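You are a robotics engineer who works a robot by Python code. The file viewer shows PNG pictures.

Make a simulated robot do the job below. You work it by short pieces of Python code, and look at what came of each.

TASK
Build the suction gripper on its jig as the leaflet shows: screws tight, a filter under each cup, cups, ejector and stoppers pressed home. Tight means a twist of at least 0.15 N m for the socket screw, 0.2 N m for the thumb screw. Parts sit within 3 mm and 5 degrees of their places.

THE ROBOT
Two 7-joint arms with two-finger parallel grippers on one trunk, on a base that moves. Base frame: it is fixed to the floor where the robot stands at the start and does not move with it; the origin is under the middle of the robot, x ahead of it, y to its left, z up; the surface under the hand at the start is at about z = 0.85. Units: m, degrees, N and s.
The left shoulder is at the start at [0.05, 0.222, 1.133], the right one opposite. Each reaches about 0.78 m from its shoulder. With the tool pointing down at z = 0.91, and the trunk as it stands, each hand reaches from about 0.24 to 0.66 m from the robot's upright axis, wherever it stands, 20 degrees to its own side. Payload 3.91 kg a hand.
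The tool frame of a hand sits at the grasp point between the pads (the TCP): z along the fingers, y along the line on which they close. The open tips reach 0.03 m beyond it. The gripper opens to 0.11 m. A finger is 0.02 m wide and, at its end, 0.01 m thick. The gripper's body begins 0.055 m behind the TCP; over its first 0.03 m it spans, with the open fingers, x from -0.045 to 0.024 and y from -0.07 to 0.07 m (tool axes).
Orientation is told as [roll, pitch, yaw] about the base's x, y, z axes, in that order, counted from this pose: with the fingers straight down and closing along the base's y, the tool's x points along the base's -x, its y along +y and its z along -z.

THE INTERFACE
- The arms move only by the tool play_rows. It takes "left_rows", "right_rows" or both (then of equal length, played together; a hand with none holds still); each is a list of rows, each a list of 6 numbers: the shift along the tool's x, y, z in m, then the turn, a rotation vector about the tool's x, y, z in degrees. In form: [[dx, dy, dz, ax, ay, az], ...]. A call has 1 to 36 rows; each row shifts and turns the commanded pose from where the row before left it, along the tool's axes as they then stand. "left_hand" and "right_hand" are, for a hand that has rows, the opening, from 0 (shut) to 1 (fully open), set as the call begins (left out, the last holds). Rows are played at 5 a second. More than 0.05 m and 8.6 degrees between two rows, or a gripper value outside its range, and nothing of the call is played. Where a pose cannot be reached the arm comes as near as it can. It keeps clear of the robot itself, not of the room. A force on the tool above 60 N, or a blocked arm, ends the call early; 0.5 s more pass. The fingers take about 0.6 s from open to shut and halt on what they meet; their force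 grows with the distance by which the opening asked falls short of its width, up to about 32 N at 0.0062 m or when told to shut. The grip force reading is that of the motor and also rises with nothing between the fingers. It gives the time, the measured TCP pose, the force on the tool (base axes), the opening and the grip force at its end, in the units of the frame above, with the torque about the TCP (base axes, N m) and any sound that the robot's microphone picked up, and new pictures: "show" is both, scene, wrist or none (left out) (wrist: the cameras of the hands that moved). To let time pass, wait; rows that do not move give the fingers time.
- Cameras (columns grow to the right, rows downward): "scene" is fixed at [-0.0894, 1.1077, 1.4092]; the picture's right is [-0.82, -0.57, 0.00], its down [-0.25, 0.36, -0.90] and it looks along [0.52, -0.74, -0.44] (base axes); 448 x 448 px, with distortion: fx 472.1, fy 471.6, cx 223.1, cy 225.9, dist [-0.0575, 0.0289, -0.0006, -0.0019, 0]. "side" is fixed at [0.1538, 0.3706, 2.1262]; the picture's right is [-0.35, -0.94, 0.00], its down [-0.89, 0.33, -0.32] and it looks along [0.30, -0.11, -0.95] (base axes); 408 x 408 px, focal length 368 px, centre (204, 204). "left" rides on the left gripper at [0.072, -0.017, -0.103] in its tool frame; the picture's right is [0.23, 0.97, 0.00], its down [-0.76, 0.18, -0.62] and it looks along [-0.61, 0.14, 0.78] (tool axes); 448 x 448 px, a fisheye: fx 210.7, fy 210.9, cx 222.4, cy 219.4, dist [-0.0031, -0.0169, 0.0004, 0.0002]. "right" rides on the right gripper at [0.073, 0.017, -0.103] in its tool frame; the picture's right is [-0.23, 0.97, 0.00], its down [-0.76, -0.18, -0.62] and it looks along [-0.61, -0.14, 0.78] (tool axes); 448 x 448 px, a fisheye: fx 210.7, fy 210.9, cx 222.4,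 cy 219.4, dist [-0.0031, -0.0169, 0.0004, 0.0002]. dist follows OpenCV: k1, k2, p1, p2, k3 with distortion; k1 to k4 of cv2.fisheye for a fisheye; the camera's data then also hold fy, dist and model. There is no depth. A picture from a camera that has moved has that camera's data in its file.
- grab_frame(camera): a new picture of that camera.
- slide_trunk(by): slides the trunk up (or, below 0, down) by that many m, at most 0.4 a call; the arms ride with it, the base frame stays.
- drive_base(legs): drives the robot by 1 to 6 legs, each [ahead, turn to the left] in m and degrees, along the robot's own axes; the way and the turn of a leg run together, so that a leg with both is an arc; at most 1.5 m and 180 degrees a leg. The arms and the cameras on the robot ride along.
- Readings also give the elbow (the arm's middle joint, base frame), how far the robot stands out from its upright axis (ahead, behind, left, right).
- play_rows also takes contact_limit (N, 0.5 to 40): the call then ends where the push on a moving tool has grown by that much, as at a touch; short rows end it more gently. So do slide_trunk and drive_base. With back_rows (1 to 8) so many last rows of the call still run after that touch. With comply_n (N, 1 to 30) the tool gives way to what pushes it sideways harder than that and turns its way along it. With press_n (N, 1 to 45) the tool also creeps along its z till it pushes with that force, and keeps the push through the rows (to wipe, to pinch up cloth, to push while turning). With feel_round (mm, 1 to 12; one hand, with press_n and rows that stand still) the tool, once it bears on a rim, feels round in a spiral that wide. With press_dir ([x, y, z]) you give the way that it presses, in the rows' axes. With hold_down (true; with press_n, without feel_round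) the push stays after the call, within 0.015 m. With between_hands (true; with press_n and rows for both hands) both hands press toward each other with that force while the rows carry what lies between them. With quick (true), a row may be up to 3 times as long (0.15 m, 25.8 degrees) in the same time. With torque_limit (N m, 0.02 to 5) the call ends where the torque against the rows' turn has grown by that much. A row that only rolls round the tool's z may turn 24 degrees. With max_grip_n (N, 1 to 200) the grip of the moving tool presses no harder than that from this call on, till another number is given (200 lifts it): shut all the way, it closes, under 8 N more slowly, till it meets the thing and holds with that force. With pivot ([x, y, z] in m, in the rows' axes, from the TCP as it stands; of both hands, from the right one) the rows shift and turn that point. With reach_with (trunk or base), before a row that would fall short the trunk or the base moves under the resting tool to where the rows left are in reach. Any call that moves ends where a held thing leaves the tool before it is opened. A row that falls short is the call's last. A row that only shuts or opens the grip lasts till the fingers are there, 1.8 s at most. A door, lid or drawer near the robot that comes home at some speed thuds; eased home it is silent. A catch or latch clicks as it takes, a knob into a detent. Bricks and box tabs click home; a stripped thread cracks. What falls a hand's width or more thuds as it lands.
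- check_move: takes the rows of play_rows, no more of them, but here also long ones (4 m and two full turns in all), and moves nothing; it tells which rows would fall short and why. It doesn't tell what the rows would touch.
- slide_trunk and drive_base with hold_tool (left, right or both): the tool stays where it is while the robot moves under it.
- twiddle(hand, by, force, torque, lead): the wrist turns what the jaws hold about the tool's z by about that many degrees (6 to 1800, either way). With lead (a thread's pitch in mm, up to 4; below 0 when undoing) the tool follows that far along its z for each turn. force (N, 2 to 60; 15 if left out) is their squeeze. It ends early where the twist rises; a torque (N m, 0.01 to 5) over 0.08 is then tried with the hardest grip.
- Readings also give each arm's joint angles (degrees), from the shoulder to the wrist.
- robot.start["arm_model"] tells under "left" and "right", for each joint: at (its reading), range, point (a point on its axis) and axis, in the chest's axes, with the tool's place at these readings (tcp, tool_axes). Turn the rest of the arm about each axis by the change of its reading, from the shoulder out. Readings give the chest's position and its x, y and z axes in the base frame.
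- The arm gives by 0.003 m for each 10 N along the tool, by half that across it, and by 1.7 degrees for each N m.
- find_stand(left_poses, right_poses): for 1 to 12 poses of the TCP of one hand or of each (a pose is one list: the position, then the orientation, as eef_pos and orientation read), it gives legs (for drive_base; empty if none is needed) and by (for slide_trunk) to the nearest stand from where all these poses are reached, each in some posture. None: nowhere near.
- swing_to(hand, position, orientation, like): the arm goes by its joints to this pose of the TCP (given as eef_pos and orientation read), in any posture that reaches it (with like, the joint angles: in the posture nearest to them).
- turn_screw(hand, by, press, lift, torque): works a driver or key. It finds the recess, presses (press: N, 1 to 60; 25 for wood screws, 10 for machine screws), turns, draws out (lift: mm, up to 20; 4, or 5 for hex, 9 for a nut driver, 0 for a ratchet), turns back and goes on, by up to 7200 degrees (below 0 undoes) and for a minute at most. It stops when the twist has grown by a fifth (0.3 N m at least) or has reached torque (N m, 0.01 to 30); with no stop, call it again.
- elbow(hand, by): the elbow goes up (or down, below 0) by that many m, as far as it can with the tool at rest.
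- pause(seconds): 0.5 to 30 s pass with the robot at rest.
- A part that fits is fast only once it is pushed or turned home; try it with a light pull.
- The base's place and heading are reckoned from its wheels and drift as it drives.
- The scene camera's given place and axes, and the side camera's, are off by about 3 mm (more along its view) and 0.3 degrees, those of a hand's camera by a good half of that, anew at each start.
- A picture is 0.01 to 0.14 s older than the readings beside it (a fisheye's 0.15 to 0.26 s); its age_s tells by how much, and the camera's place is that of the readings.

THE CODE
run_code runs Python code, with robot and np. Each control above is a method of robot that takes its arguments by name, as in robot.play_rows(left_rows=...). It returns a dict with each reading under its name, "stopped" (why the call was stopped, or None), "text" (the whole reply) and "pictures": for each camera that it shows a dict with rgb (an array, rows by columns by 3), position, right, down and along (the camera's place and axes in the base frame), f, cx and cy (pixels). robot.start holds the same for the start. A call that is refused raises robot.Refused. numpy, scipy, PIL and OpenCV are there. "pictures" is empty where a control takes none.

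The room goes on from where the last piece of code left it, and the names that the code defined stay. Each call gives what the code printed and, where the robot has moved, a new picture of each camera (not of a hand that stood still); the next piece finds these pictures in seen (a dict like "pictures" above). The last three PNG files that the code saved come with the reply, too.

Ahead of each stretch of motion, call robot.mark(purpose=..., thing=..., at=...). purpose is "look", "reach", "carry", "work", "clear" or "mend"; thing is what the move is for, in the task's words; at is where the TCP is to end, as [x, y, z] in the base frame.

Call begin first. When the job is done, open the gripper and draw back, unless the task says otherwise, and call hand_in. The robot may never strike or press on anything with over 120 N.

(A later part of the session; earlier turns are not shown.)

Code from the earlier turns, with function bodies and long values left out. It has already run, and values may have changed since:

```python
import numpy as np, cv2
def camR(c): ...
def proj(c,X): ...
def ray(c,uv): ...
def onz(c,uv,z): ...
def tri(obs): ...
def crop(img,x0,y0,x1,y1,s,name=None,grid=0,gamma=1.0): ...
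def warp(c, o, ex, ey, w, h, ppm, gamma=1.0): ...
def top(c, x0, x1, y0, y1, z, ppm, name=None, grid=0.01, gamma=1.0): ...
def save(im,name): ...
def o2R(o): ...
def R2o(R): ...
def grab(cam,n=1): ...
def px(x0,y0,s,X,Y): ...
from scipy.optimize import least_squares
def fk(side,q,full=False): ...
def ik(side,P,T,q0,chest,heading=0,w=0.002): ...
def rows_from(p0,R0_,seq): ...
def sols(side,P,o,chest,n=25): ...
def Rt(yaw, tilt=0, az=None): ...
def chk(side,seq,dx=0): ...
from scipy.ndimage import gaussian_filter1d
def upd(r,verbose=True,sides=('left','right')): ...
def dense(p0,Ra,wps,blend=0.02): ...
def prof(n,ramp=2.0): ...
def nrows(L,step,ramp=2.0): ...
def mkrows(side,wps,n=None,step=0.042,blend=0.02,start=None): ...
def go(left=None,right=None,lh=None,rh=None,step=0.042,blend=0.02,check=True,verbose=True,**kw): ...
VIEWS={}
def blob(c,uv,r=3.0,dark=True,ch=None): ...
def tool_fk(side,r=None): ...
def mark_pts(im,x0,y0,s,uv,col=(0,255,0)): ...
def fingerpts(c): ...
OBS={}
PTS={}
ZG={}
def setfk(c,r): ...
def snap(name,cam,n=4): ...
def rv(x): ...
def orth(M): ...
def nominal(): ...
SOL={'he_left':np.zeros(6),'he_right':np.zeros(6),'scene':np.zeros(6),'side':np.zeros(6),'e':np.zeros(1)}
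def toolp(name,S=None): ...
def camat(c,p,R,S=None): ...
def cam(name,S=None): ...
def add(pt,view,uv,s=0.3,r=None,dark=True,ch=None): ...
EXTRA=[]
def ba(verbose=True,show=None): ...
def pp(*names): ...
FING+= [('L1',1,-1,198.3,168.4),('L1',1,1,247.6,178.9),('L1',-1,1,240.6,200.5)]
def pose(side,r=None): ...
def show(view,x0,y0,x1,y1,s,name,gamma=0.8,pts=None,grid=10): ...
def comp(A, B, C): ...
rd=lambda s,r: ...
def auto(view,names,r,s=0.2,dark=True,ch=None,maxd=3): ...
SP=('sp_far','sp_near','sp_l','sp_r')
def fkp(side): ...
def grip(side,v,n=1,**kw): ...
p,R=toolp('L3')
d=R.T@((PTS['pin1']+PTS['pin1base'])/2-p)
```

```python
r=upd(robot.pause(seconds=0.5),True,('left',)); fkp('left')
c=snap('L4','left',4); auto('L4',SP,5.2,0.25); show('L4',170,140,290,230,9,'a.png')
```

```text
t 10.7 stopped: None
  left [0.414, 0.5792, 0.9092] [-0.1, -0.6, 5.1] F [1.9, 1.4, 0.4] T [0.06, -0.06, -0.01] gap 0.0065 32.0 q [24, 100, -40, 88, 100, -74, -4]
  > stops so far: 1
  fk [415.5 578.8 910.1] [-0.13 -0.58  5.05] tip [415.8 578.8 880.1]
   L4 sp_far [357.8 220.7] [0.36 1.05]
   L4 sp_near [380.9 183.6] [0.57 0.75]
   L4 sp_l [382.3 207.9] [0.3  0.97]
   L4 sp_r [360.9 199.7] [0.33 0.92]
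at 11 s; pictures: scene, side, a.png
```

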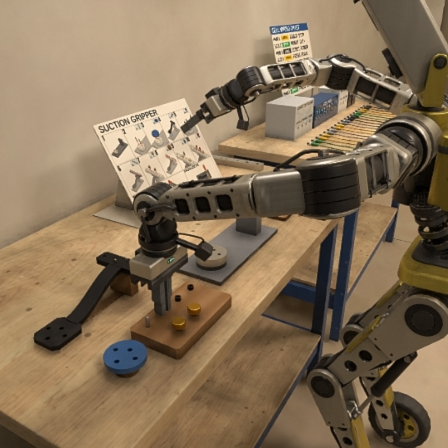

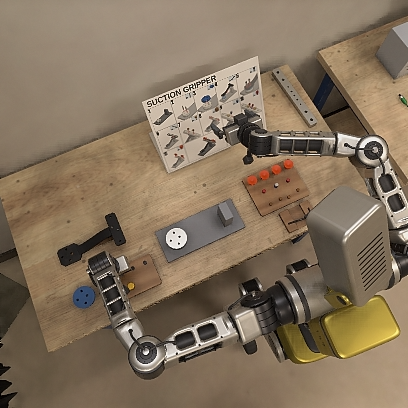

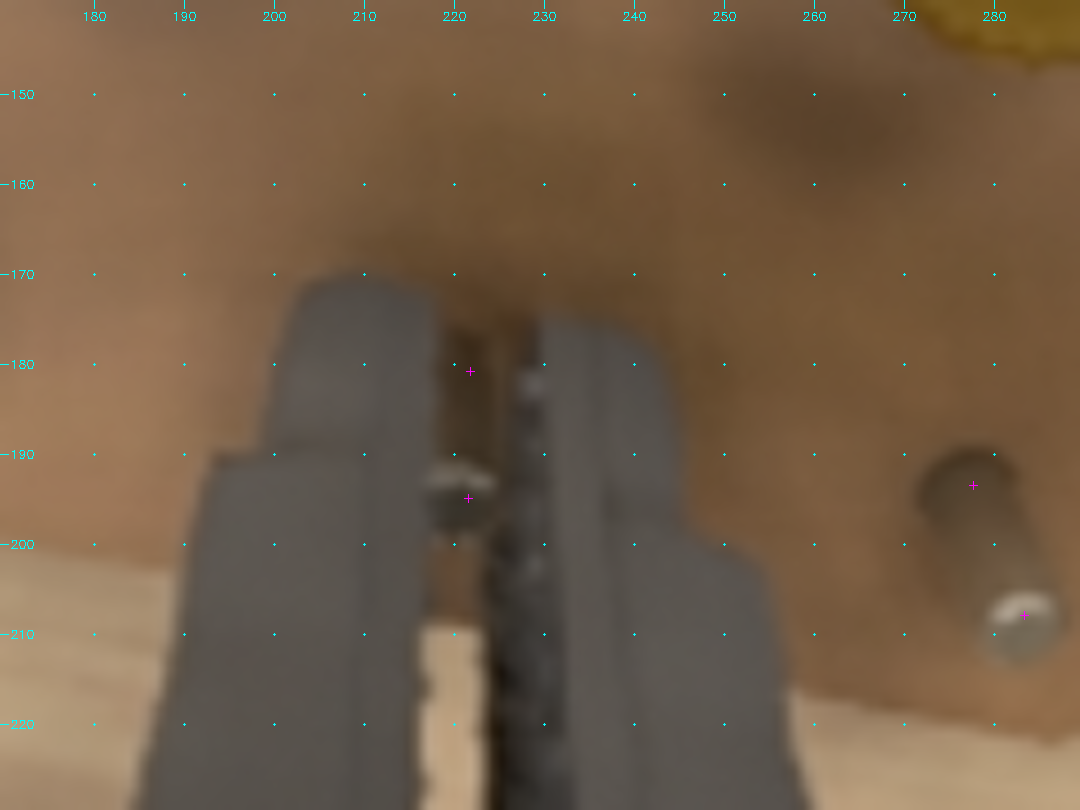

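```python
add('th1','L4',blob(VIEWS['L4'],(199,104),23,False,[0.5,0.5,-0.5]),0.3)
add('pin2','L4',(283.2,209.2),0.4); add('pin2base','L4',(277.3,194.5),0.4)
FING+=[('L4',1,-1,218.5,173.3),('L4',1,1,229.3,175.3)]
for v in ('L1','L2','L3'): VIEWS[v]['loose']=1.6
ba(show=['L4']); p,R=toolp('L4'); print(p,R2o(R),'pin in tool',R.T@(PTS['pin1']-p),R.T@(PTS['pin1base']-p))
def go(left=None,right=None,lh=None,rh=None,step=0.042,blend=0.02,check=True,verbose=True,still=2,**kw):
    W={s:w for s,w in (('left',left),('right',right)) if w is not None}
    n=max(len(mkrows(s,w,step=step,blend=blend)) for s,w in W.items())
    a={s+'_rows':mkrows(s,w,n=n,blend=blend)+[[0.]*6]*still for s,w in W.items()}; n+=still
    if check and n<=36:
        t=robot.check_move(**a)['text']
        if 'every row is in reach' not in t: print('NOT MOVED:',t); return None
    if lh is not None: kw['left_hand']=lh
    if rh is not None: kw['right_hand']=rh
    for i in range(0,n,36):
        r=upd(robot.play_rows(**{k:v[i:i+36] for k,v in a.items()},**kw),verbose,tuple(W))
        if r['stopped']: break
    if verbose:
        for s in W: fkp(s)
    return r
Rg=pose('left')[1]; p0=pose('left')[0]; h=PTS['fl_far']
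robot.mark(purpose='carry',thing='first pin',at=[float(h[0]),float(h[1]),0.93])
r=go(left=[(p0+[0,0,0.06],Rg),([h[0],h[1]+0.02,0.975],Rg),([h[0],h[1],0.957],Rg)],step=0.032,blend=0.012)
c=snap('L5','left',4); show('L5',150,90,300,230,7,'a.png')
sc_=snap('tmp','scene',6); show('tmp',180,200,240,275,12,'b.png')
```

```text
L4 rms 0.11 d [-0.1   0.2  -0.71 -0.02  0.    0.02] []
  fing L4 1 -1 [-0.7 -0.8]
  fing L4 1 1 [ 0.29 -0.37]
he_left [-0.25  0.65  1.14 -2.78 -1.98  3.88]
he_right [-1.71 -0.84  0.28  1.33 -1.92  2.07]
scene [-6.38  2.11  3.17  2.05 -1.42 -3.5 ]
side [-0.21 -0.14  0.44 -0.57  2.04 -1.83]
e [0.95]
b_0 [-1.83  0.35  0.55]
[0.41538522 0.5790043  0.90938073] [-0.14957181 -0.57474996  5.071507  ] pin in tool [ 6.39080477e-04 -8.90780846e-06  1.56516241e-02] [0.00062618 0.00019317 0.03561953]
t 13.6 stopped: None
  left [0.4841, 0.3577, 0.9576] [-0.2, -0.3, 5.1] F [0.3, -0.2, 0.0] T [-0.01, 0.01, 0.0] gap 0.0065 32.0 q [50, 69, -39, 111, 82, -106, 39]
  > left joints allow a turn about the tool's z of: [210.0, -130.0]
  > stops so far: 1
  fk [483.3 357.  957.1] [-0.21 -0.39  5.06] tip [483.5 356.9 927.1]
at 14 s; pictures: scene, left, side, a.png, b.png
```

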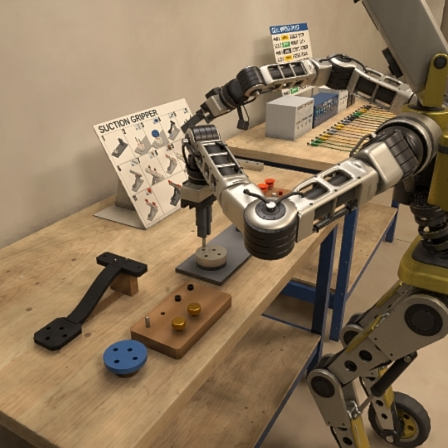

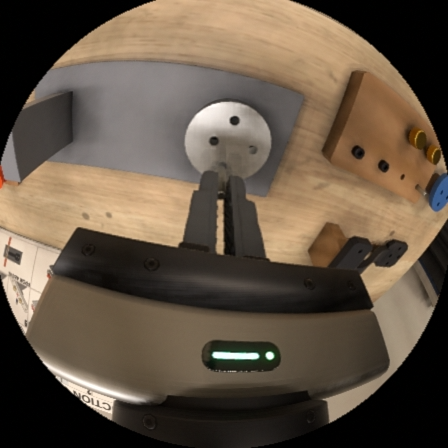

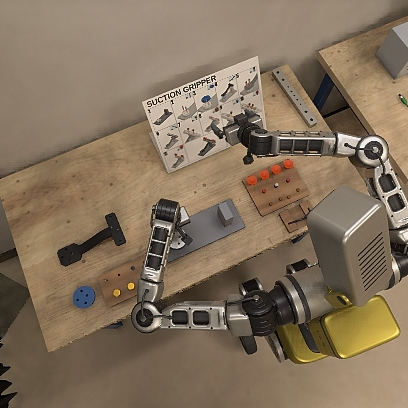

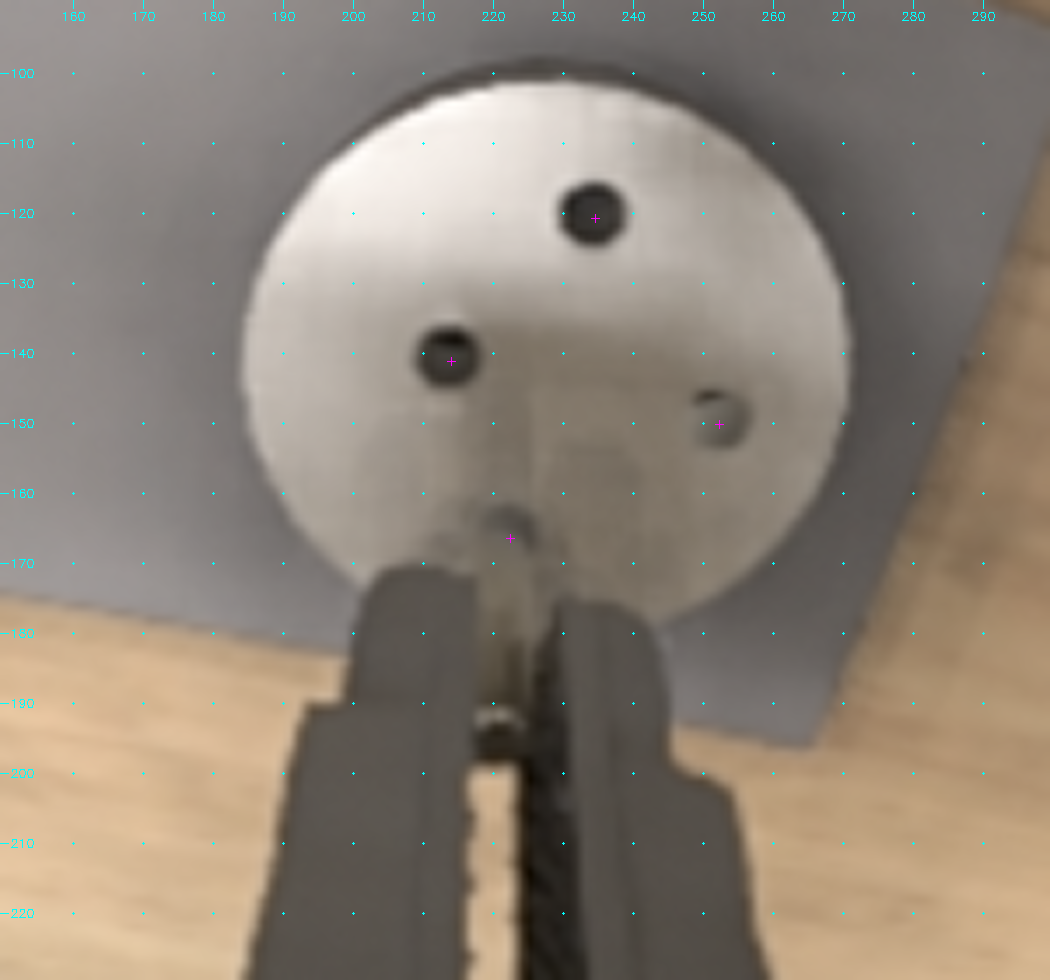

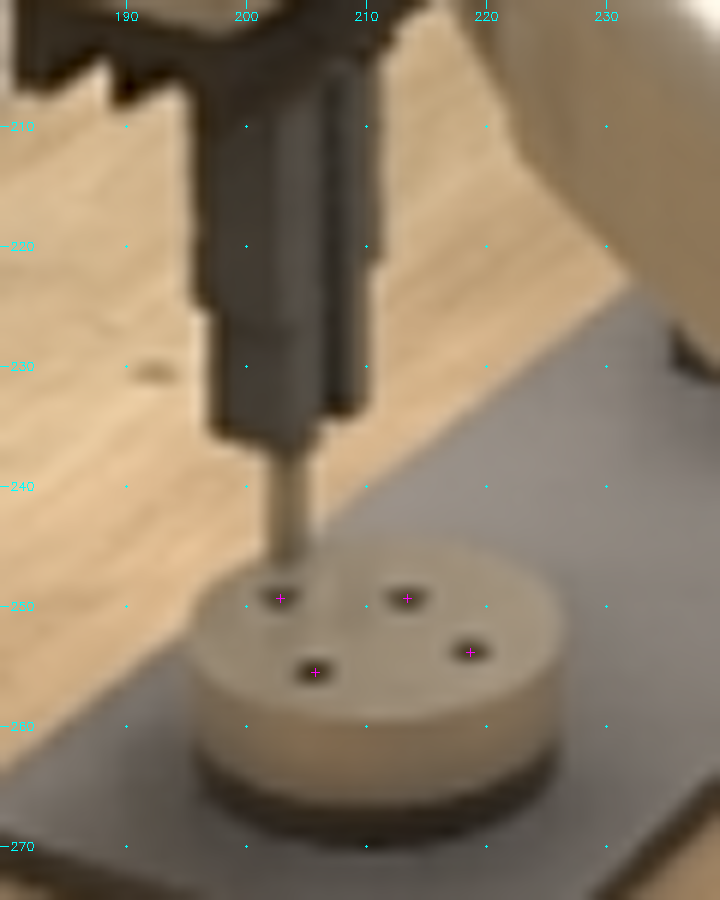

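```python
src6=r'''
from scipy.ndimage import map_coordinates
def circ(view,X,r,w=0.0015,sign=0,ch=None,arc=None,fixr=False,n=72,it=3,ret=False):
    # fit a level circle near X (radius r) to the strongest edge; arc=(a0,a1) in degrees about +x
    c=cam(view) if isinstance(view,str) else view
    im=np.asarray(c['rgb'],np.float32); g=im.mean(2) if ch is None else im@np.asarray(ch,np.float32)
    X=np.array(X,float)
    A=np.radians(np.concatenate([np.linspace(a,b,max(4,int(n*(b-a)/360))) for a,b in arc]) if arc else np.linspace(0,360,n,endpoint=False))
    U=np.stack([np.cos(A),np.sin(A),0*A],1)
    for k in range(it):
        t=np.linspace(-w,w,41); P=X+U[:,None,:]*(r+t)[None,:,None]; uv=proj(c,P.reshape(-1,3))
        v=map_coordinates(g,[uv[:,1],uv[:,0]],order=3,mode='nearest').reshape(len(A),-1)
        d=np.gradient(gaussian_filter1d(v,2,axis=1),axis=1); d=np.abs(d) if sign==0 else d*sign
        j=d[:,2:-2].argmax(1)+2; a,b,cc=[d[np.arange(len(A)),j+o] for o in (-1,0,1)]
        tt=t[j]+np.clip(0.5*(a-cc)/np.minimum(a-2*b+cc,-1e-9),-1,1)*(t[1]-t[0]); wt=np.clip(b/max(np.percentile(b,70),1e-6),0,1)
        E=X[:2]+U[:,:2]*(r+tt)[:,None]
        s=least_squares(lambda p:(np.hypot(*(E-p[:2]).T)-(r if fixr else p[2]))*wt*1000,np.r_[X[:2],r],loss='soft_l1',f_scale=0.15,x_scale=1e-3)
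        X[:2]=s.x[:2]; r=r if fixr else s.x[2]
    return X,r,float(np.median(np.abs(s.fun)))
def addc(pt,view,r,s=0.15,X=None,**kw):
    c=cam(view); X0=PTS[pt] if X is None else X; X1,r1,e=circ(c,X0,r,**kw); uv=proj(c,X1)[0]
    print('  ',view,pt,(X1*1000).round(1),'moved',((X1-X0)[:2]*1000).round(2),'r %.2f e %.2f'%(r1*1000,e)); add(pt,view,uv,s)
    if pt not in PTS: PTS[pt]=X1
    return X1,r1
'''
open('h6.py','w').write(src6); exec(src6)
for k in ('fl_near','fl_r','fl_l'): addc(k,'L5',0.004,sign=1,s=0.15 if k!='fl_l' else 0.3)
PTS['fl_c']=(PTS['fl_far']+PTS['fl_near'])/2; ZG['fl_c']='fl'
addc('fl_c','L5',0.0375,sign=-1,arc=[(50,140),(220,310)],w=0.002)
addc('fl_c','L5',0.0375,sign=-1,arc=[(50,310)],w=0.0012)
addc('fl_c','d_left',0.0375,sign=-1,w=0.003,s=0.2)
addc('fl_c','L1',0.0375,sign=-1,w=0.002,s=0.2)
addc('fl_c','s_left',0.0375,sign=-1,w=0.003,s=0.2)
EXTRA[:]=[lambda P,S:((P['fl_far']+P['fl_near'])/2-P['fl_c'])[:2]/0.0001]
ba(show=['L5']); pp('fl')
p4,R4=toolp('L4'); ptop=R4.T@(PTS['pin1']-p4); pax=R4.T@np.array([0,0,-1.]); pbot=ptop+pax*0.042
print(ptop,pbot)
p,R=toolp('L5'); print('bottom',(p+R@pbot)*1000,'hole',PTS['fl_far']*1000)
print(proj(cam('tmp'),p+R@pbot),proj(cam('L5'),[p+R@pbot,p+R@ptop]))
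```

```text
L5 fl_near [442.5 354.7 889.6] moved [-0.38 -0.37] r 3.86 e 0.04
   L5 fl_r [464.4 344.3 889.6] moved [-0.34 -0.53] r 3.86 e 0.05
   L5 fl_l [461.5 377.6 889.6] moved [-0.65 -0.13] r 3.96 e 0.11
   L5 fl_c [463.4 356.3 889.6] moved [-0.47 -0.47] r 36.12 e 0.05
   L5 fl_c [463.4 356.3 889.6] moved [-0.42 -0.47] r 36.11 e 0.06
   d_left fl_c [463.6 356.9 889.6] moved [-0.26  0.06] r 36.38 e 0.16
   L1 fl_c [463.8 356.9 889.6] moved [-0.02  0.14] r 35.99 e 0.08
   s_left fl_c [463.8 356.8 889.6] moved [-0.08 -0.02] r 36.32 e 0.18
  L5 rms 0.10 d [ 0.17  0.23 -0.01  0.01 -0.   -0.  ] []
he_left [-0.32  0.73  1.15 -2.6  -1.58  4.73]
he_right [-1.62 -0.97  0.27  1.42 -1.78  2.01]
scene [-6.13  2.6   3.12  2.01 -1.53 -4.35]
side [-0.31 -0.17  0.51 -0.47  2.13 -2.63]
e [0.94]
b_0 [-1.9   0.31  0.62]
fl_far [484.6 358.4 889.5]
fl_near [442.6 354.9 889.6]
fl_l [461.8 377.7 889.6]
fl_r [464.6 344.6 889.5]
fl_c [463.6 356.6 889.5]
[ 6.14012035e-04 -1.43251293e-05  1.57015094e-02] [1.03542443e-03 9.64725590e-05 5.76992491e-02]
bottom [482.85720369 357.08132885 899.41864103] hole [484.61373648 358.36856292 889.54743667]
[[203.69685202 245.53429094]] [[221.10717338 168.43047714]
 [220.61118319 195.78786552]]
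at 14 s; pictures: none, as the robot has not moved
```

```python
def shift(side,d,n=None,still=2,verbose=True,**kw):
    # straight shift (base axes) of the commanded pose
    p,R=pose(side); d=np.asarray(d,float); n=n or max(1,int(np.ceil(np.linalg.norm(d)/0.008)))
    u=np.diff(np.r_[0,prof(n,1.5)[0]]); dt=R.T@d
    rows=[[float(x) for x in np.r_[dt*a,0,0,0]] for a in u]+[[0.]*6]*still
    r=upd(robot.play_rows(**{side+'_rows':rows},**kw),verbose,(side,))
    if verbose: fkp(side)
    return r
h=PTS['fl_far']; b=p+R@pbot
r=shift('left',np.r_[(h-b)[:2],-0.007],n=2)
c=snap('L6','left',4)
for k in ('fl_near','fl_r'): addc(k,'L6',0.0039,sign=1)
addc('fl_c','L6',0.0361,sign=-1,arc=[(60,300)],w=0.0015)
ba(False); p,R=toolp('L6'); print(SOL['v_L6']*1000,'bottom',(p+R@pbot)*1000,'hole',PTS['fl_far']*1000)
im=show('L6',190,140,260,210,12,'a.png',pts=['fl_far','fl_l','fl_r',p+R@pbot])
```

```text
t 14.5 stopped: None
  left [0.4845, 0.3575, 0.9503] [-0.2, -0.3, 5.1] F [0.6, -0.2, 0.0] T [0.03, -0.03, 0.01] gap 0.0065 32.3 q [49, 69, -40, 110, 81, -105, 39]
  > left joints allow a turn about the tool's z of: [210.0, -130.0]
  > stops so far: 1
  fk [484.3 357.8 949.6] [-0.19 -0.33  5.04] tip [484.5 357.7 919.6]
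   L6 fl_near [442.2 355.3 889.6] moved [-0.42  0.36] r 3.88 e 0.08
   L6 fl_r [464.3 344.9 889.5] moved [-0.3  0.3] r 3.97 e 0.07
   L6 fl_c [463.2 356.9 889.5] moved [-0.37  0.24] r 36.12 e 0.06
[ 0.24256916 -0.20065403 -0.02097762 -0.05793927 -0.08188046  0.09020877] bottom [483.89776283 357.39409378 891.85719962] hole [484.46409617 358.40533039 889.63168569]
at 15 s; pictures: scene, left, side, a.png
```

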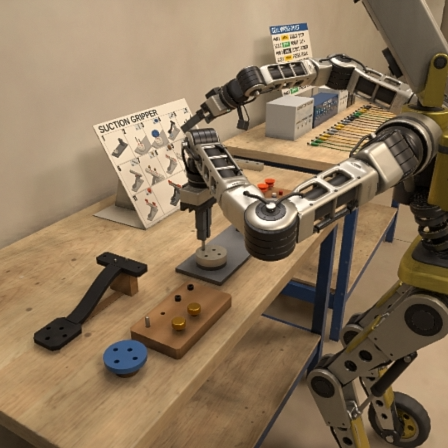

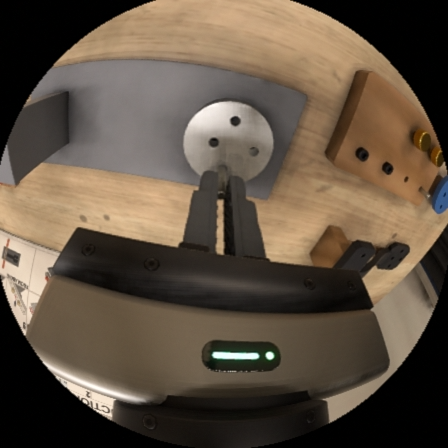

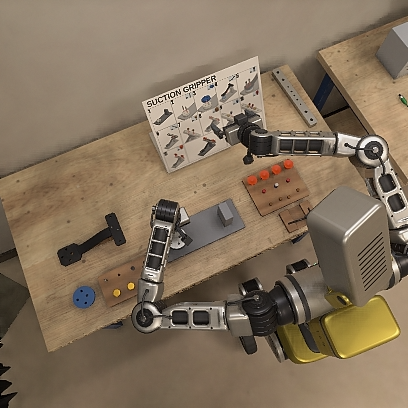

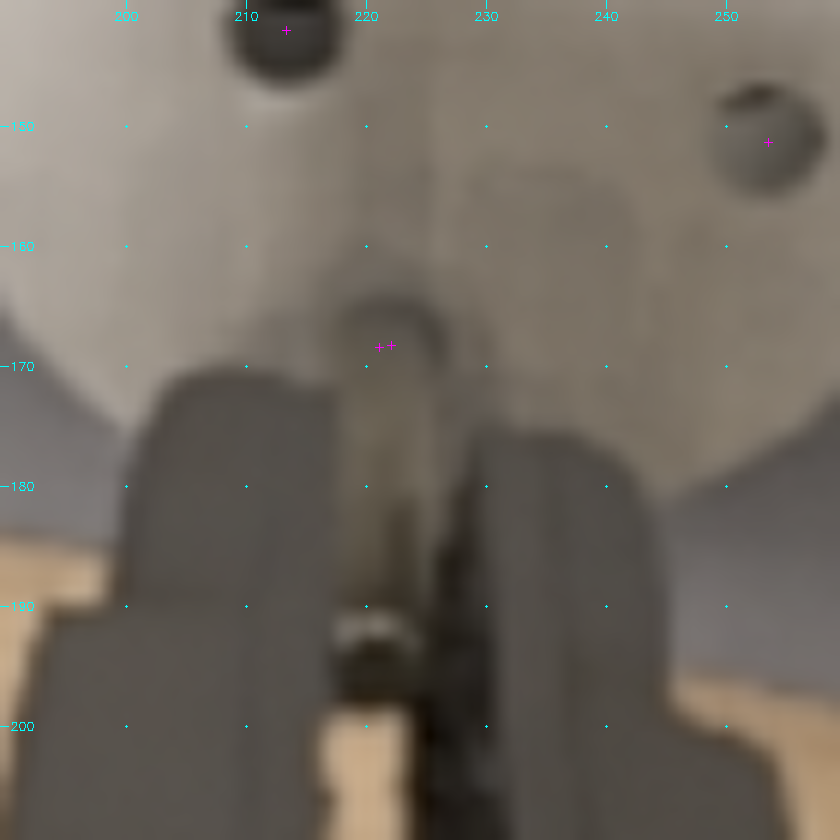

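```python
robot.mark(purpose='work',thing='first pin',at=[0.485,0.3585,0.927])
b=p+R@pbot; e=(PTS['fl_far']-b)[:2]; Rn=pose('left')[1]
steps=[np.r_[e*1.1,-0.0005],[0,0,-0.002],[0,0,-0.002],[0,0,-0.003]]+[[0,0,-0.004]]*5
rows=[[float(x) for x in np.r_[Rn.T@np.array(s),0,0,0]] for s in steps]
r=upd(robot.play_rows(left_rows=rows,contact_limit=5),True,('left',)); fkp('left')
print('bottom',(pose('left')[0]+pose('left')[1]@pbot)*1000)
```

```text
t 15.8 stopped: stopped in row 4 (left hand): the force on the tool changed by as much as was asked; the commanded pose now lies on the row's line, as far along as the tool got
  left [0.4847, 0.3594, 0.948] [-0.3, -0.1, 5.1] F [-2.7, -1.5, -1.1] T [-0.11, 0.08, 0.01] gap 0.0065 32.0 q [49, 69, -40, 110, 81, -104, 38]
  > left joints allow a turn about the tool's z of: [210.0, -130.0]
  > stops so far: 1
  > stopped in row 4 (left hand): the force on the tool changed by as much as was asked; the commanded pose now lies on the row's line, as far along as the tool got
  fk [484.2 359.8 948.3] [-0.3  -0.13  5.07] tip [484.3 359.7 918.3]
bottom [483.35705845 359.55743538 890.62411517]
at 16 s; pictures: scene, side
```

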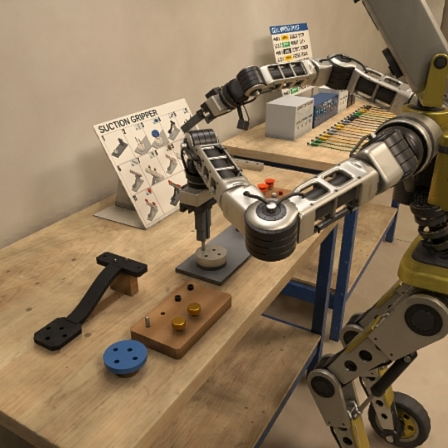

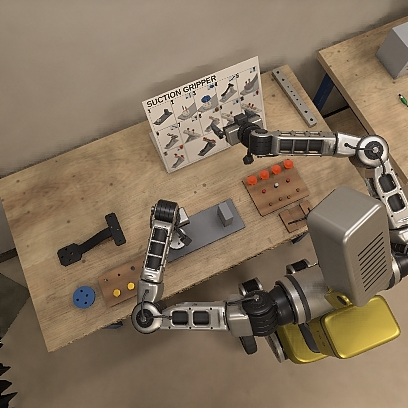

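```python
r=upd(robot.play_rows(left_rows=[[0]*6]*5,press_n=10,feel_round=3),True,('left',)); fkp('left')
print('bottom',(pose('left')[0]+pose('left')[1]@pbot)*1000)
c=snap('L7','left',4); show('L7',170,100,290,220,8,'a.png')
snap('tmp','scene',6); show('tmp',180,200,240,275,12,'b.png')
```

```text
t 34.8 stopped: None
  left [0.484, 0.3592, 0.9298] [-0.1, -1.8, 6.1] F [-0.8, -3.9, 8.3] T [-0.19, 0.04, -0.01] gap 0.0066 31.9 q [45, 70, -39, 111, 78, -100, 39]
  > left joints allow a turn about the tool's z of: [210.0, -140.0]
  > the left tool went since the first touch: [-0.0009, -0.0001, -0.0019]
  > stops so far: 1
  fk [485.2 359.9 930.4] [-0.11 -1.8   6.07] tip [486.1 359.9 900.5]
bottom [485.95775522 359.960789   872.74267814]
at 35 s; pictures: scene, left, side, a.png, b.png
```

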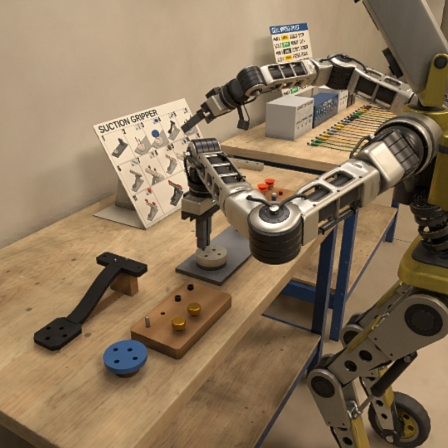

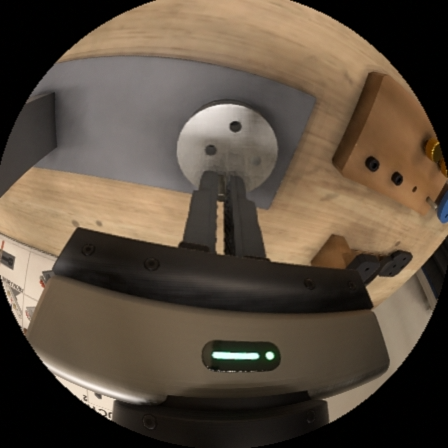

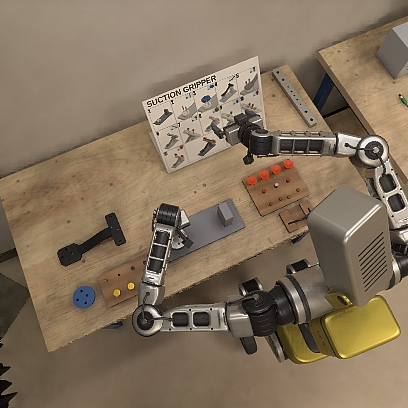

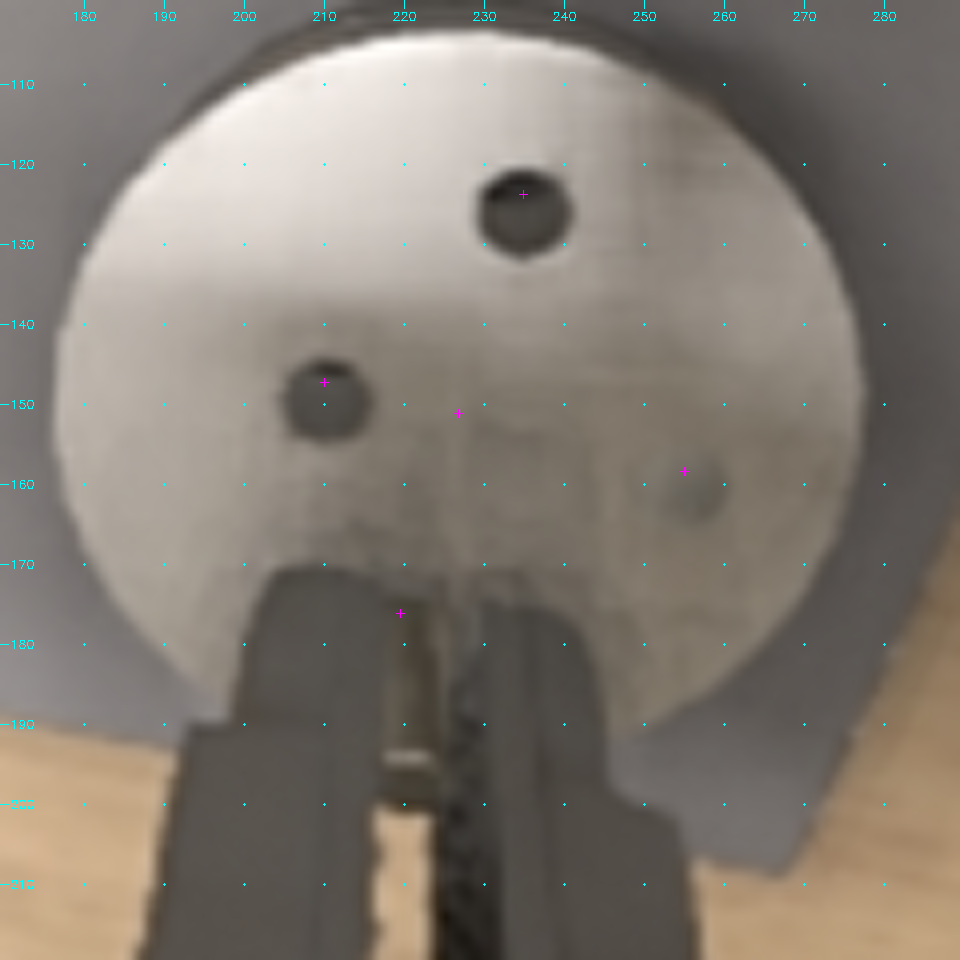

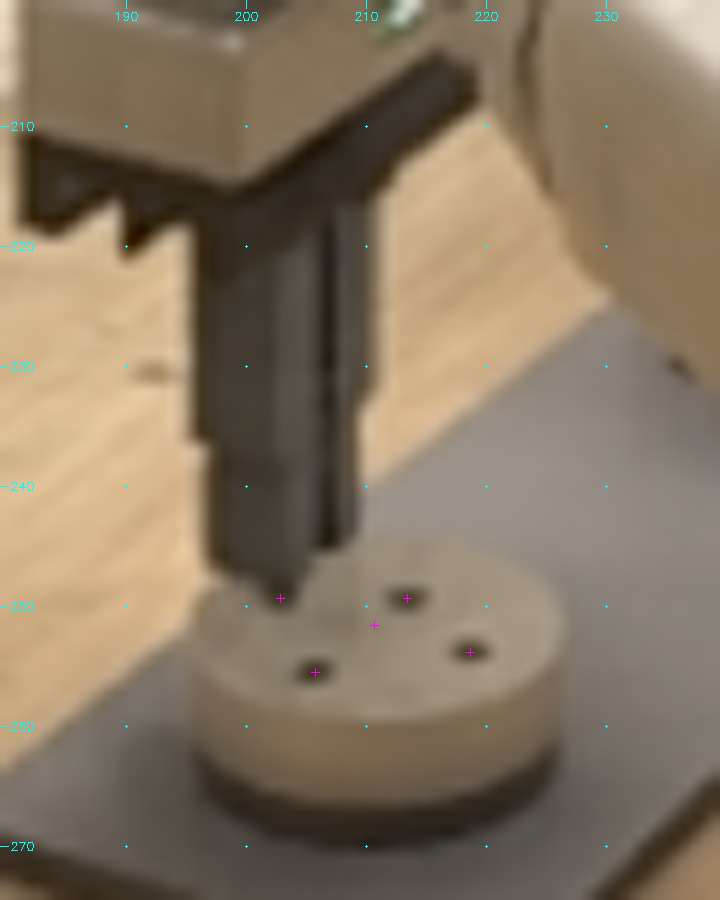

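```python
def release(side,v,up=0.0,n=2):
    return upd(robot.play_rows(**{side+'_rows':[[0.]*6]*n,side+'_hand':v}),True,(side,))
p0,R0_=pose('left')
robot.mark(purpose='clear',thing='first pin',at=[float(p0[0]),float(p0[1]),0.97])
release('left',0.27,n=1)
t=(PTS['pin2']+PTS['pin2base'])/2
robot.mark(purpose='reach',thing='second pin',at=[float(t[0]),float(t[1]),0.911])
p0,R0_=pose('left')
r=go(left=[([p0[0],p0[1],0.985],Rt(5)),([t[0],t[1],0.97],Rt(5)),([t[0],t[1],0.911],Rt(5))],step=0.036,blend=0.012)
c=snap('L8','left',4); show('L8',170,140,290,230,9,'a.png')
snap('scene2','scene',6); show('scene2',180,225,240,275,12,'b.png')
```

```text
t 36.1 stopped: None
  left [0.4843, 0.3593, 0.93] [-0.3, -1.6, 6.0] F [1.1, 0.8, -0.9] T [-0.01, 0.03, 0.03] gap 0.0298 0.1 q [45, 70, -39, 111, 79, -101, 39]
  > left joints allow a turn about the tool's z of: [210.0, -130.0]
  > stops so far: 1
t 39.2 stopped: None
  left [0.4139, 0.6255, 0.9081] [0.5, -0.1, 4.3] F [0.8, -0.2, -1.1] T [0.01, 0.01, 0.01] gap 0.0298 0.1 q [35, 94, -47, 76, 96, -80, -13]
  > left joints allow a turn about the tool's z of: [150.0, -180.0]
  > stops so far: 1
  fk [414.1 626.8 907.4] [ 0.5  -0.11  4.17] tip [414.1 627.  877.4]
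at 39 s; pictures: scene, left, side, a.png, b.png
```

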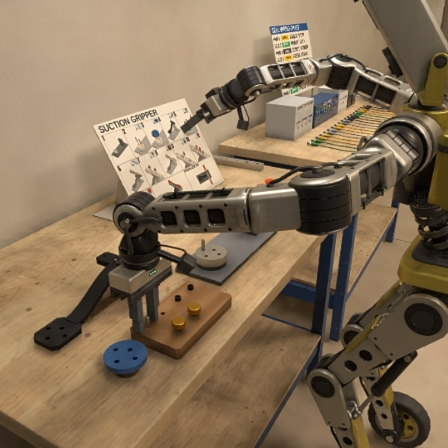

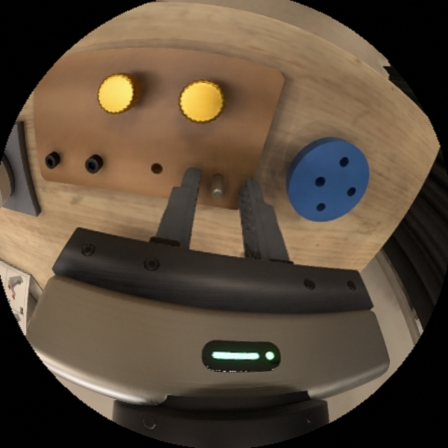

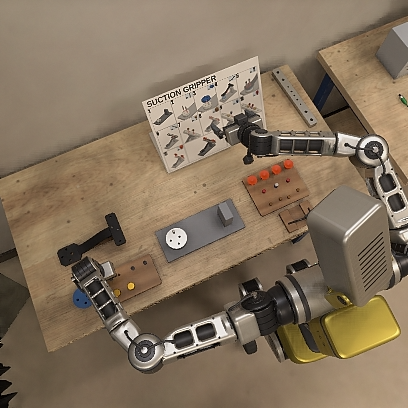

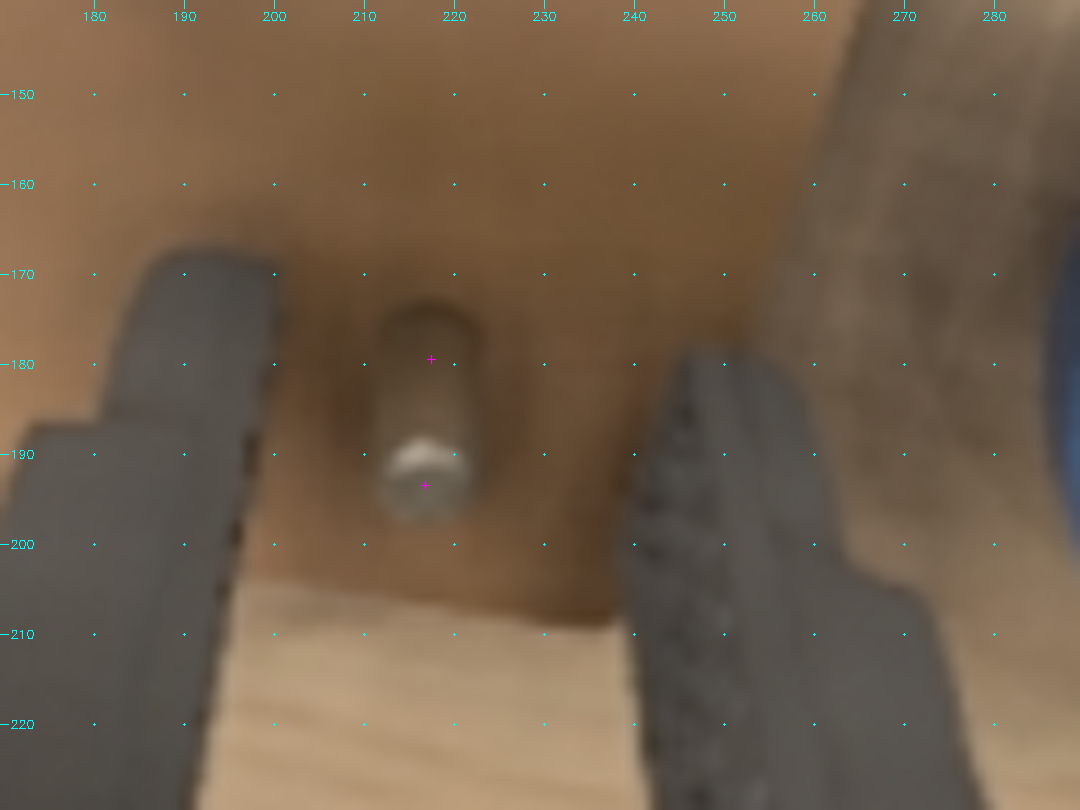

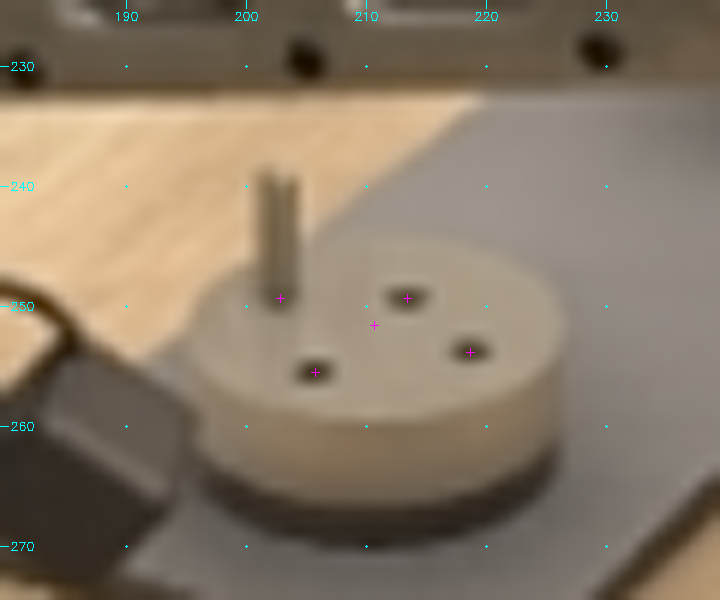

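```python
auto('L8',SP,6.2,0.25)
add('pin2','L8',(216.6,193),0.4); add('pin2base','L8',(217.2,178.3),0.4)
addc('th2','L8',0.012,sign=-1,ch=[0.5,0.5,-0.5],s=0.25)
ba(show=['L8']); p,R=toolp('L8'); t=(PTS['pin2']+PTS['pin2base'])/2
d=np.r_[(t-(p+0.025*R[:,2]))[:2],0.002]; print(d)
r=shift('left',d*[1.1,1.1,1],n=1,still=1)
r=grip('left',0.0,3); fkp('left')
c=snap('L9','left',4); auto('L9',SP,6.2,0.25); addc('th2','L9',0.012,sign=-1,ch=[0.5,0.5,-0.5],s=0.25); ba(False)
p,R=toolp('L9'); print('pin in tool',R.T@(PTS['pin2']-p),R.T@(PTS['pin2base']-p))
show('L9',170,140,290,230,9,'a.png')
```

```text
L8 sp_far [320.5 206.5] [-0.34 -0.77]
   L8 sp_near [343.7 161.5] [-0.33 -0.49]
   L8 sp_l [351.1 191.1] [-0.39 -0.62]
   L8 sp_r [319.7 181.1] [-0.4 -0.8]
   L8 th2 [357.7 599.2 895.1] moved [0.14 0.34] r 10.96 e 0.13
  L8 rms 0.15 d [ 0.01  0.03  0.49  0.02 -0.01 -0.02] []
he_left [-0.3   0.79  1.07 -2.18 -1.37  4.92]
he_right [-1.55 -1.    0.25  1.43 -1.65  2.06]
scene [-6.41  3.25  2.42  1.29 -1.98 -4.58]
side [-0.31 -0.15  0.57 -0.46  2.24 -2.67]
e [0.94]
b_0 [-1.88  0.38  0.76]
[-0.00323916 -0.00345011  0.002     ]
t 39.7 stopped: None
  left [0.4109, 0.6238, 0.9097] [0.5, -0.2, 4.3] F [-1.4, -0.6, -0.3] T [-0.01, 0.0, 0.02] gap 0.0298 0.0 q [35, 95, -48, 77, 96, -79, -13]
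  > left joints allow a turn about the tool's z of: [160.0, -180.0]
  > stops so far: 1
  fk [411.4 623.9 909.1] [ 0.56 -0.28  4.29] tip [411.5 624.2 879.1]
t 40.7 stopped: None
  left [0.4109, 0.6239, 0.9095] [0.5, -0.2, 4.3] F [0.1, -0.3, 0.0] T [0.03, -0.01, 0.04] gap 0.0065 31.9 q [35, 95, -48, 77, 96, -79, -13]
  > left joints allow a turn about the tool's z of: [160.0, -180.0]
  > stops so far: 1
  fk [411.4 624.1 908.9] [ 0.55 -0.26  4.29] tip [411.6 624.4 878.9]
   L9 sp_far [321.6 210. ] [0.69 0.68]
   L9 sp_near [344.6 166.1] [0.66 0.74]
   L9 sp_l [351.5 194.8] [0.52 0.61]
   L9 sp_r [321.1 185.4] [0.67 0.67]
   L9 th2 [358.1 599.8 894.4] moved [0.37 0.68] r 11.27 e 0.14
pin in tool [ 5.62322700e-04 -7.29109488e-05  1.42058774e-02] [1.18541375e-04 9.26805390e-05 3.46340855e-02]
at 41 s; pictures: scene, left, side, a.png
```

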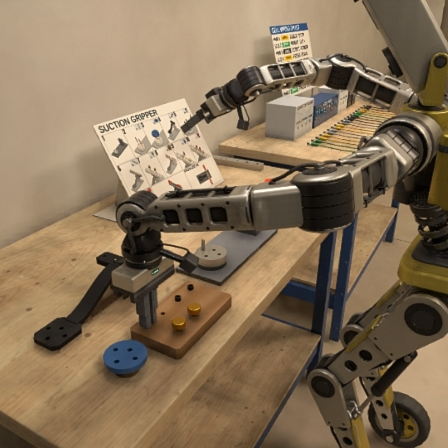

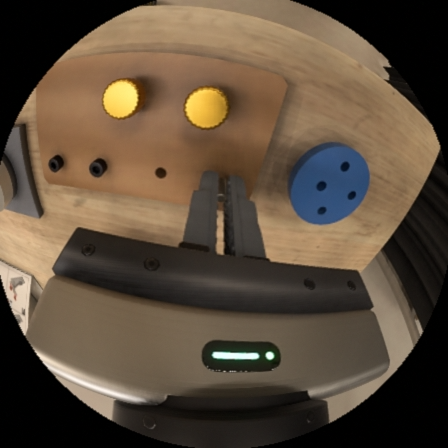

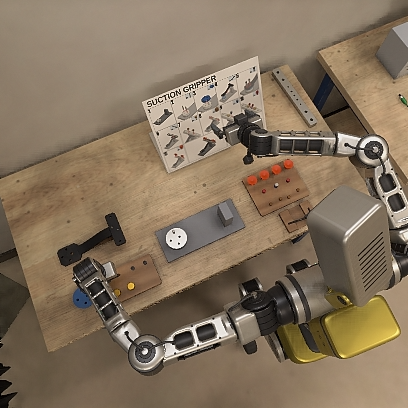

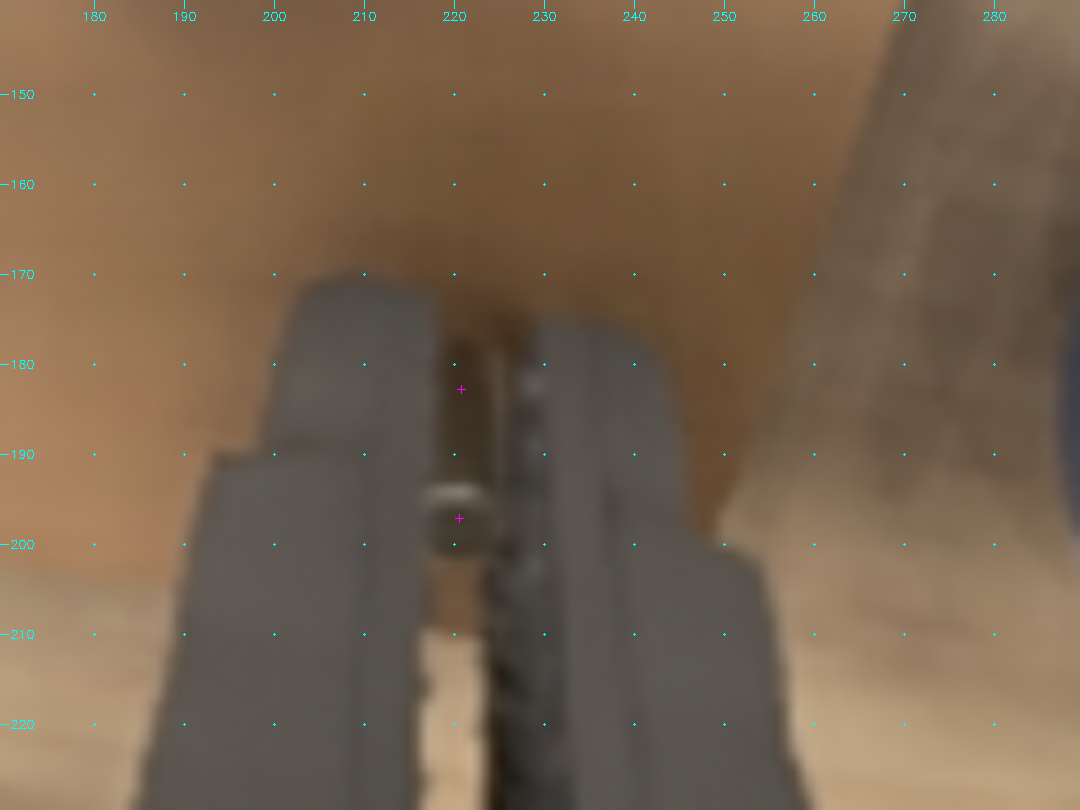

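```python
pbot=np.array([0.0,0.0,0.0565]); Rg=o2R([0,0.3,5]); p0,Rn=pose('left'); h=PTS['fl_near']; tgt=h+[0,0,0.005]-Rg@pbot
robot.mark(purpose='carry',thing='second pin',at=[float(h[0]),float(h[1]),0.93])
r=go(left=[(p0+[0,0,0.06],Rn),([tgt[0],tgt[1]+0.015,0.975],Rg),(tgt,Rg)],step=0.034,blend=0.012)
c=snap('L10','left',4)
addc('fl_c','L10',0.0361,sign=-1,arc=[(70,290)],w=0.0025)
for k in ('fl_r','fl_l'): addc(k,'L10',0.0039,sign=1,w=0.002,s=0.25)
ba(False); p,R=toolp('L10'); print(SOL['v_L10']*1000,'bottom',(p+R@pbot)*1000,'hole',PTS['fl_near']*1000)
show('L10',160,130,290,240,9,'a.png',pts=['fl_near','fl_l','fl_r',p+R@pbot])
```

```text
t 43.9 stopped: None
  left [0.4412, 0.3555, 0.9545] [0.1, 0.3, 4.8] F [0.1, 0.5, -0.9] T [-0.03, -0.05, 0.03] gap 0.0065 31.7 q [44, 78, -37, 120, 86, -101, 42]
  > left joints allow a turn about the tool's z of: [210.0, -130.0]
  > stops so far: 1
  fk [441.4 356.6 953.8] [0.27 0.4  4.91] tip [441.2 356.8 923.8]
   L10 fl_c [463.9 356.9 889.4] moved [0.38 0.2 ] r 36.05 e 0.10
   L10 fl_r [465.1 343.9 889.4] moved [ 0.55 -0.75] r 3.16 e 0.09
   L10 fl_l [461.8 377.9 889.5] moved [0.07 0.14] r 2.70 e 0.23
[-0.11743417  0.00561086 -0.23467308  0.049703    0.07772531 -0.09901256] bottom [440.84124004 356.88422503 897.09319806] hole [442.56482744 355.02230293 889.52202955]
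at 44 s; pictures: scene, left, side, a.png
```

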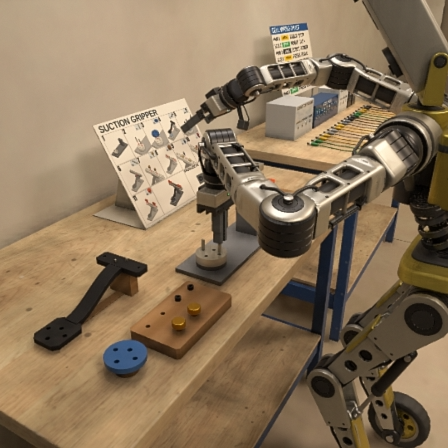

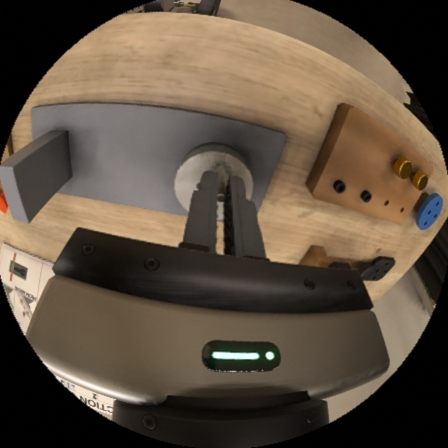

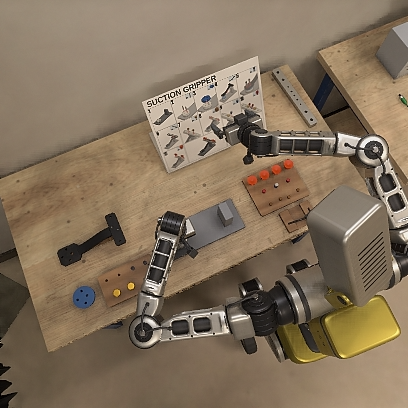

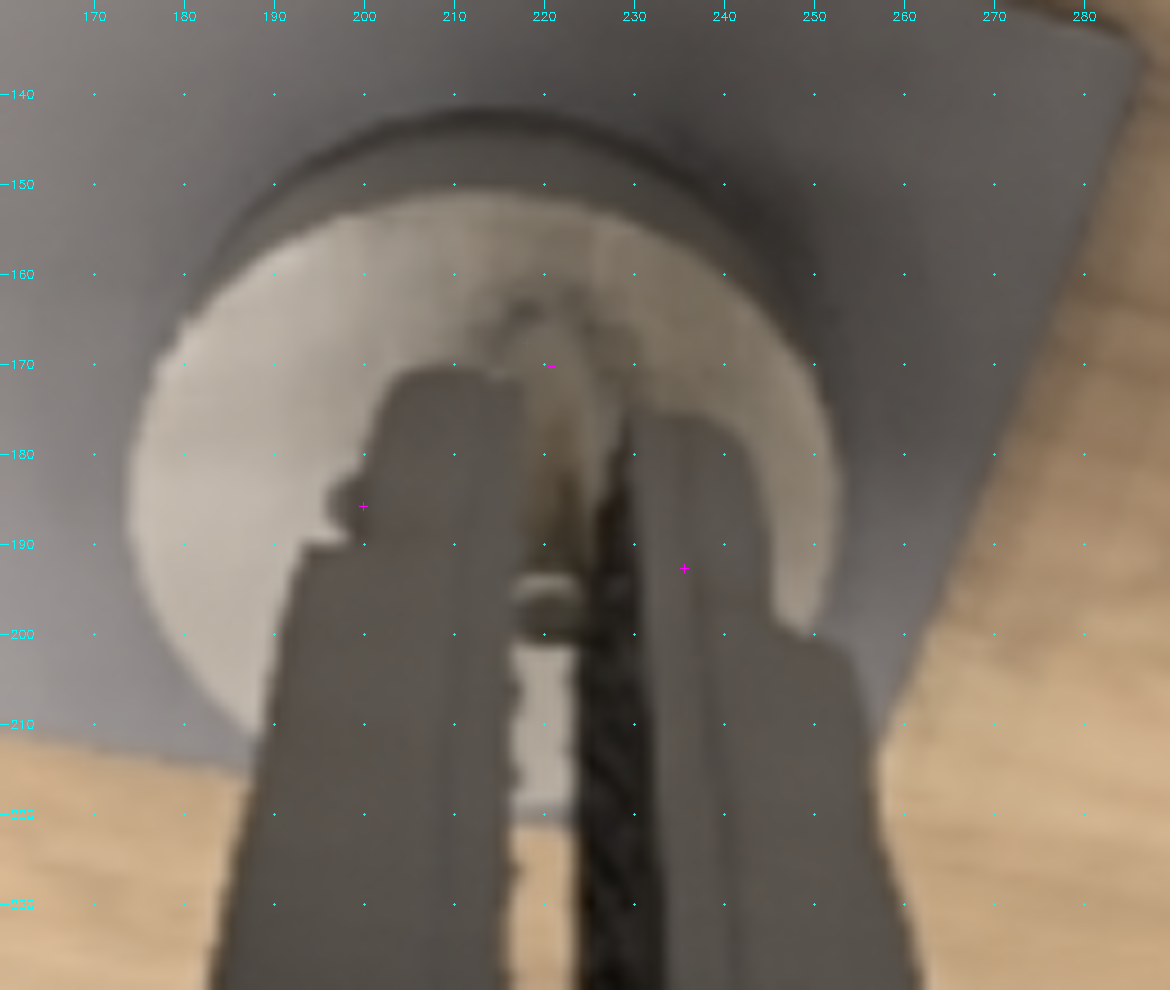

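```python
OBS['fl_r'].pop('L10'); OBS['fl_l'].pop('L10')
def locflange(view,arc,z=None):
    c=cam(view); X,r_,e=circ(c,PTS['fl_c'],0.0361,sign=-1,arc=arc,w=0.0025)
    # the rim's size gives the depth, its middle the side shift
    X=c['position']+(X-c['position'])*(0.0361/r_); d=PTS['fl_c']-X
    print('  hand is off its reckoned pose by',(d*1000).round(2)); return c['p']+d,c['R']
p,R=locflange('L10',[(70,290)]); b=p+R@pbot; h=PTS['fl_near']
robot.mark(purpose='work',thing='second pin',at=[float(h[0]),float(h[1]),0.929])
r=shift('left',np.r_[(h-b)[:2],-0.005],n=2)
snap('L11','left',4); p,R=locflange('L11',[(70,290)]); b=p+R@pbot; print('bottom',b*1000,'err',(h-b)*1000)
```

```text
hand is off its reckoned pose by [-0.36 -0.21  0.56]
t 44.8 stopped: None
  left [0.4423, 0.3539, 0.9498] [0.1, 0.3, 4.8] F [0.2, 0.0, 0.4] T [0.0, 0.0, -0.02] gap 0.0065 32.6 q [44, 77, -38, 120, 85, -101, 42]
  > left joints allow a turn about the tool's z of: [210.0, -130.0]
  > stops so far: 1
  fk [443.3 353.6 948.6] [0.21 0.35 4.84] tip [443.1 353.7 918.6]
  hand is off its reckoned pose by [-0.62 -0.25 -0.28]
bottom [442.32630519 353.55634613 891.83996746] err [ 0.23852226  1.46595679 -2.31793791]
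at 45 s; pictures: scene, left, side
```

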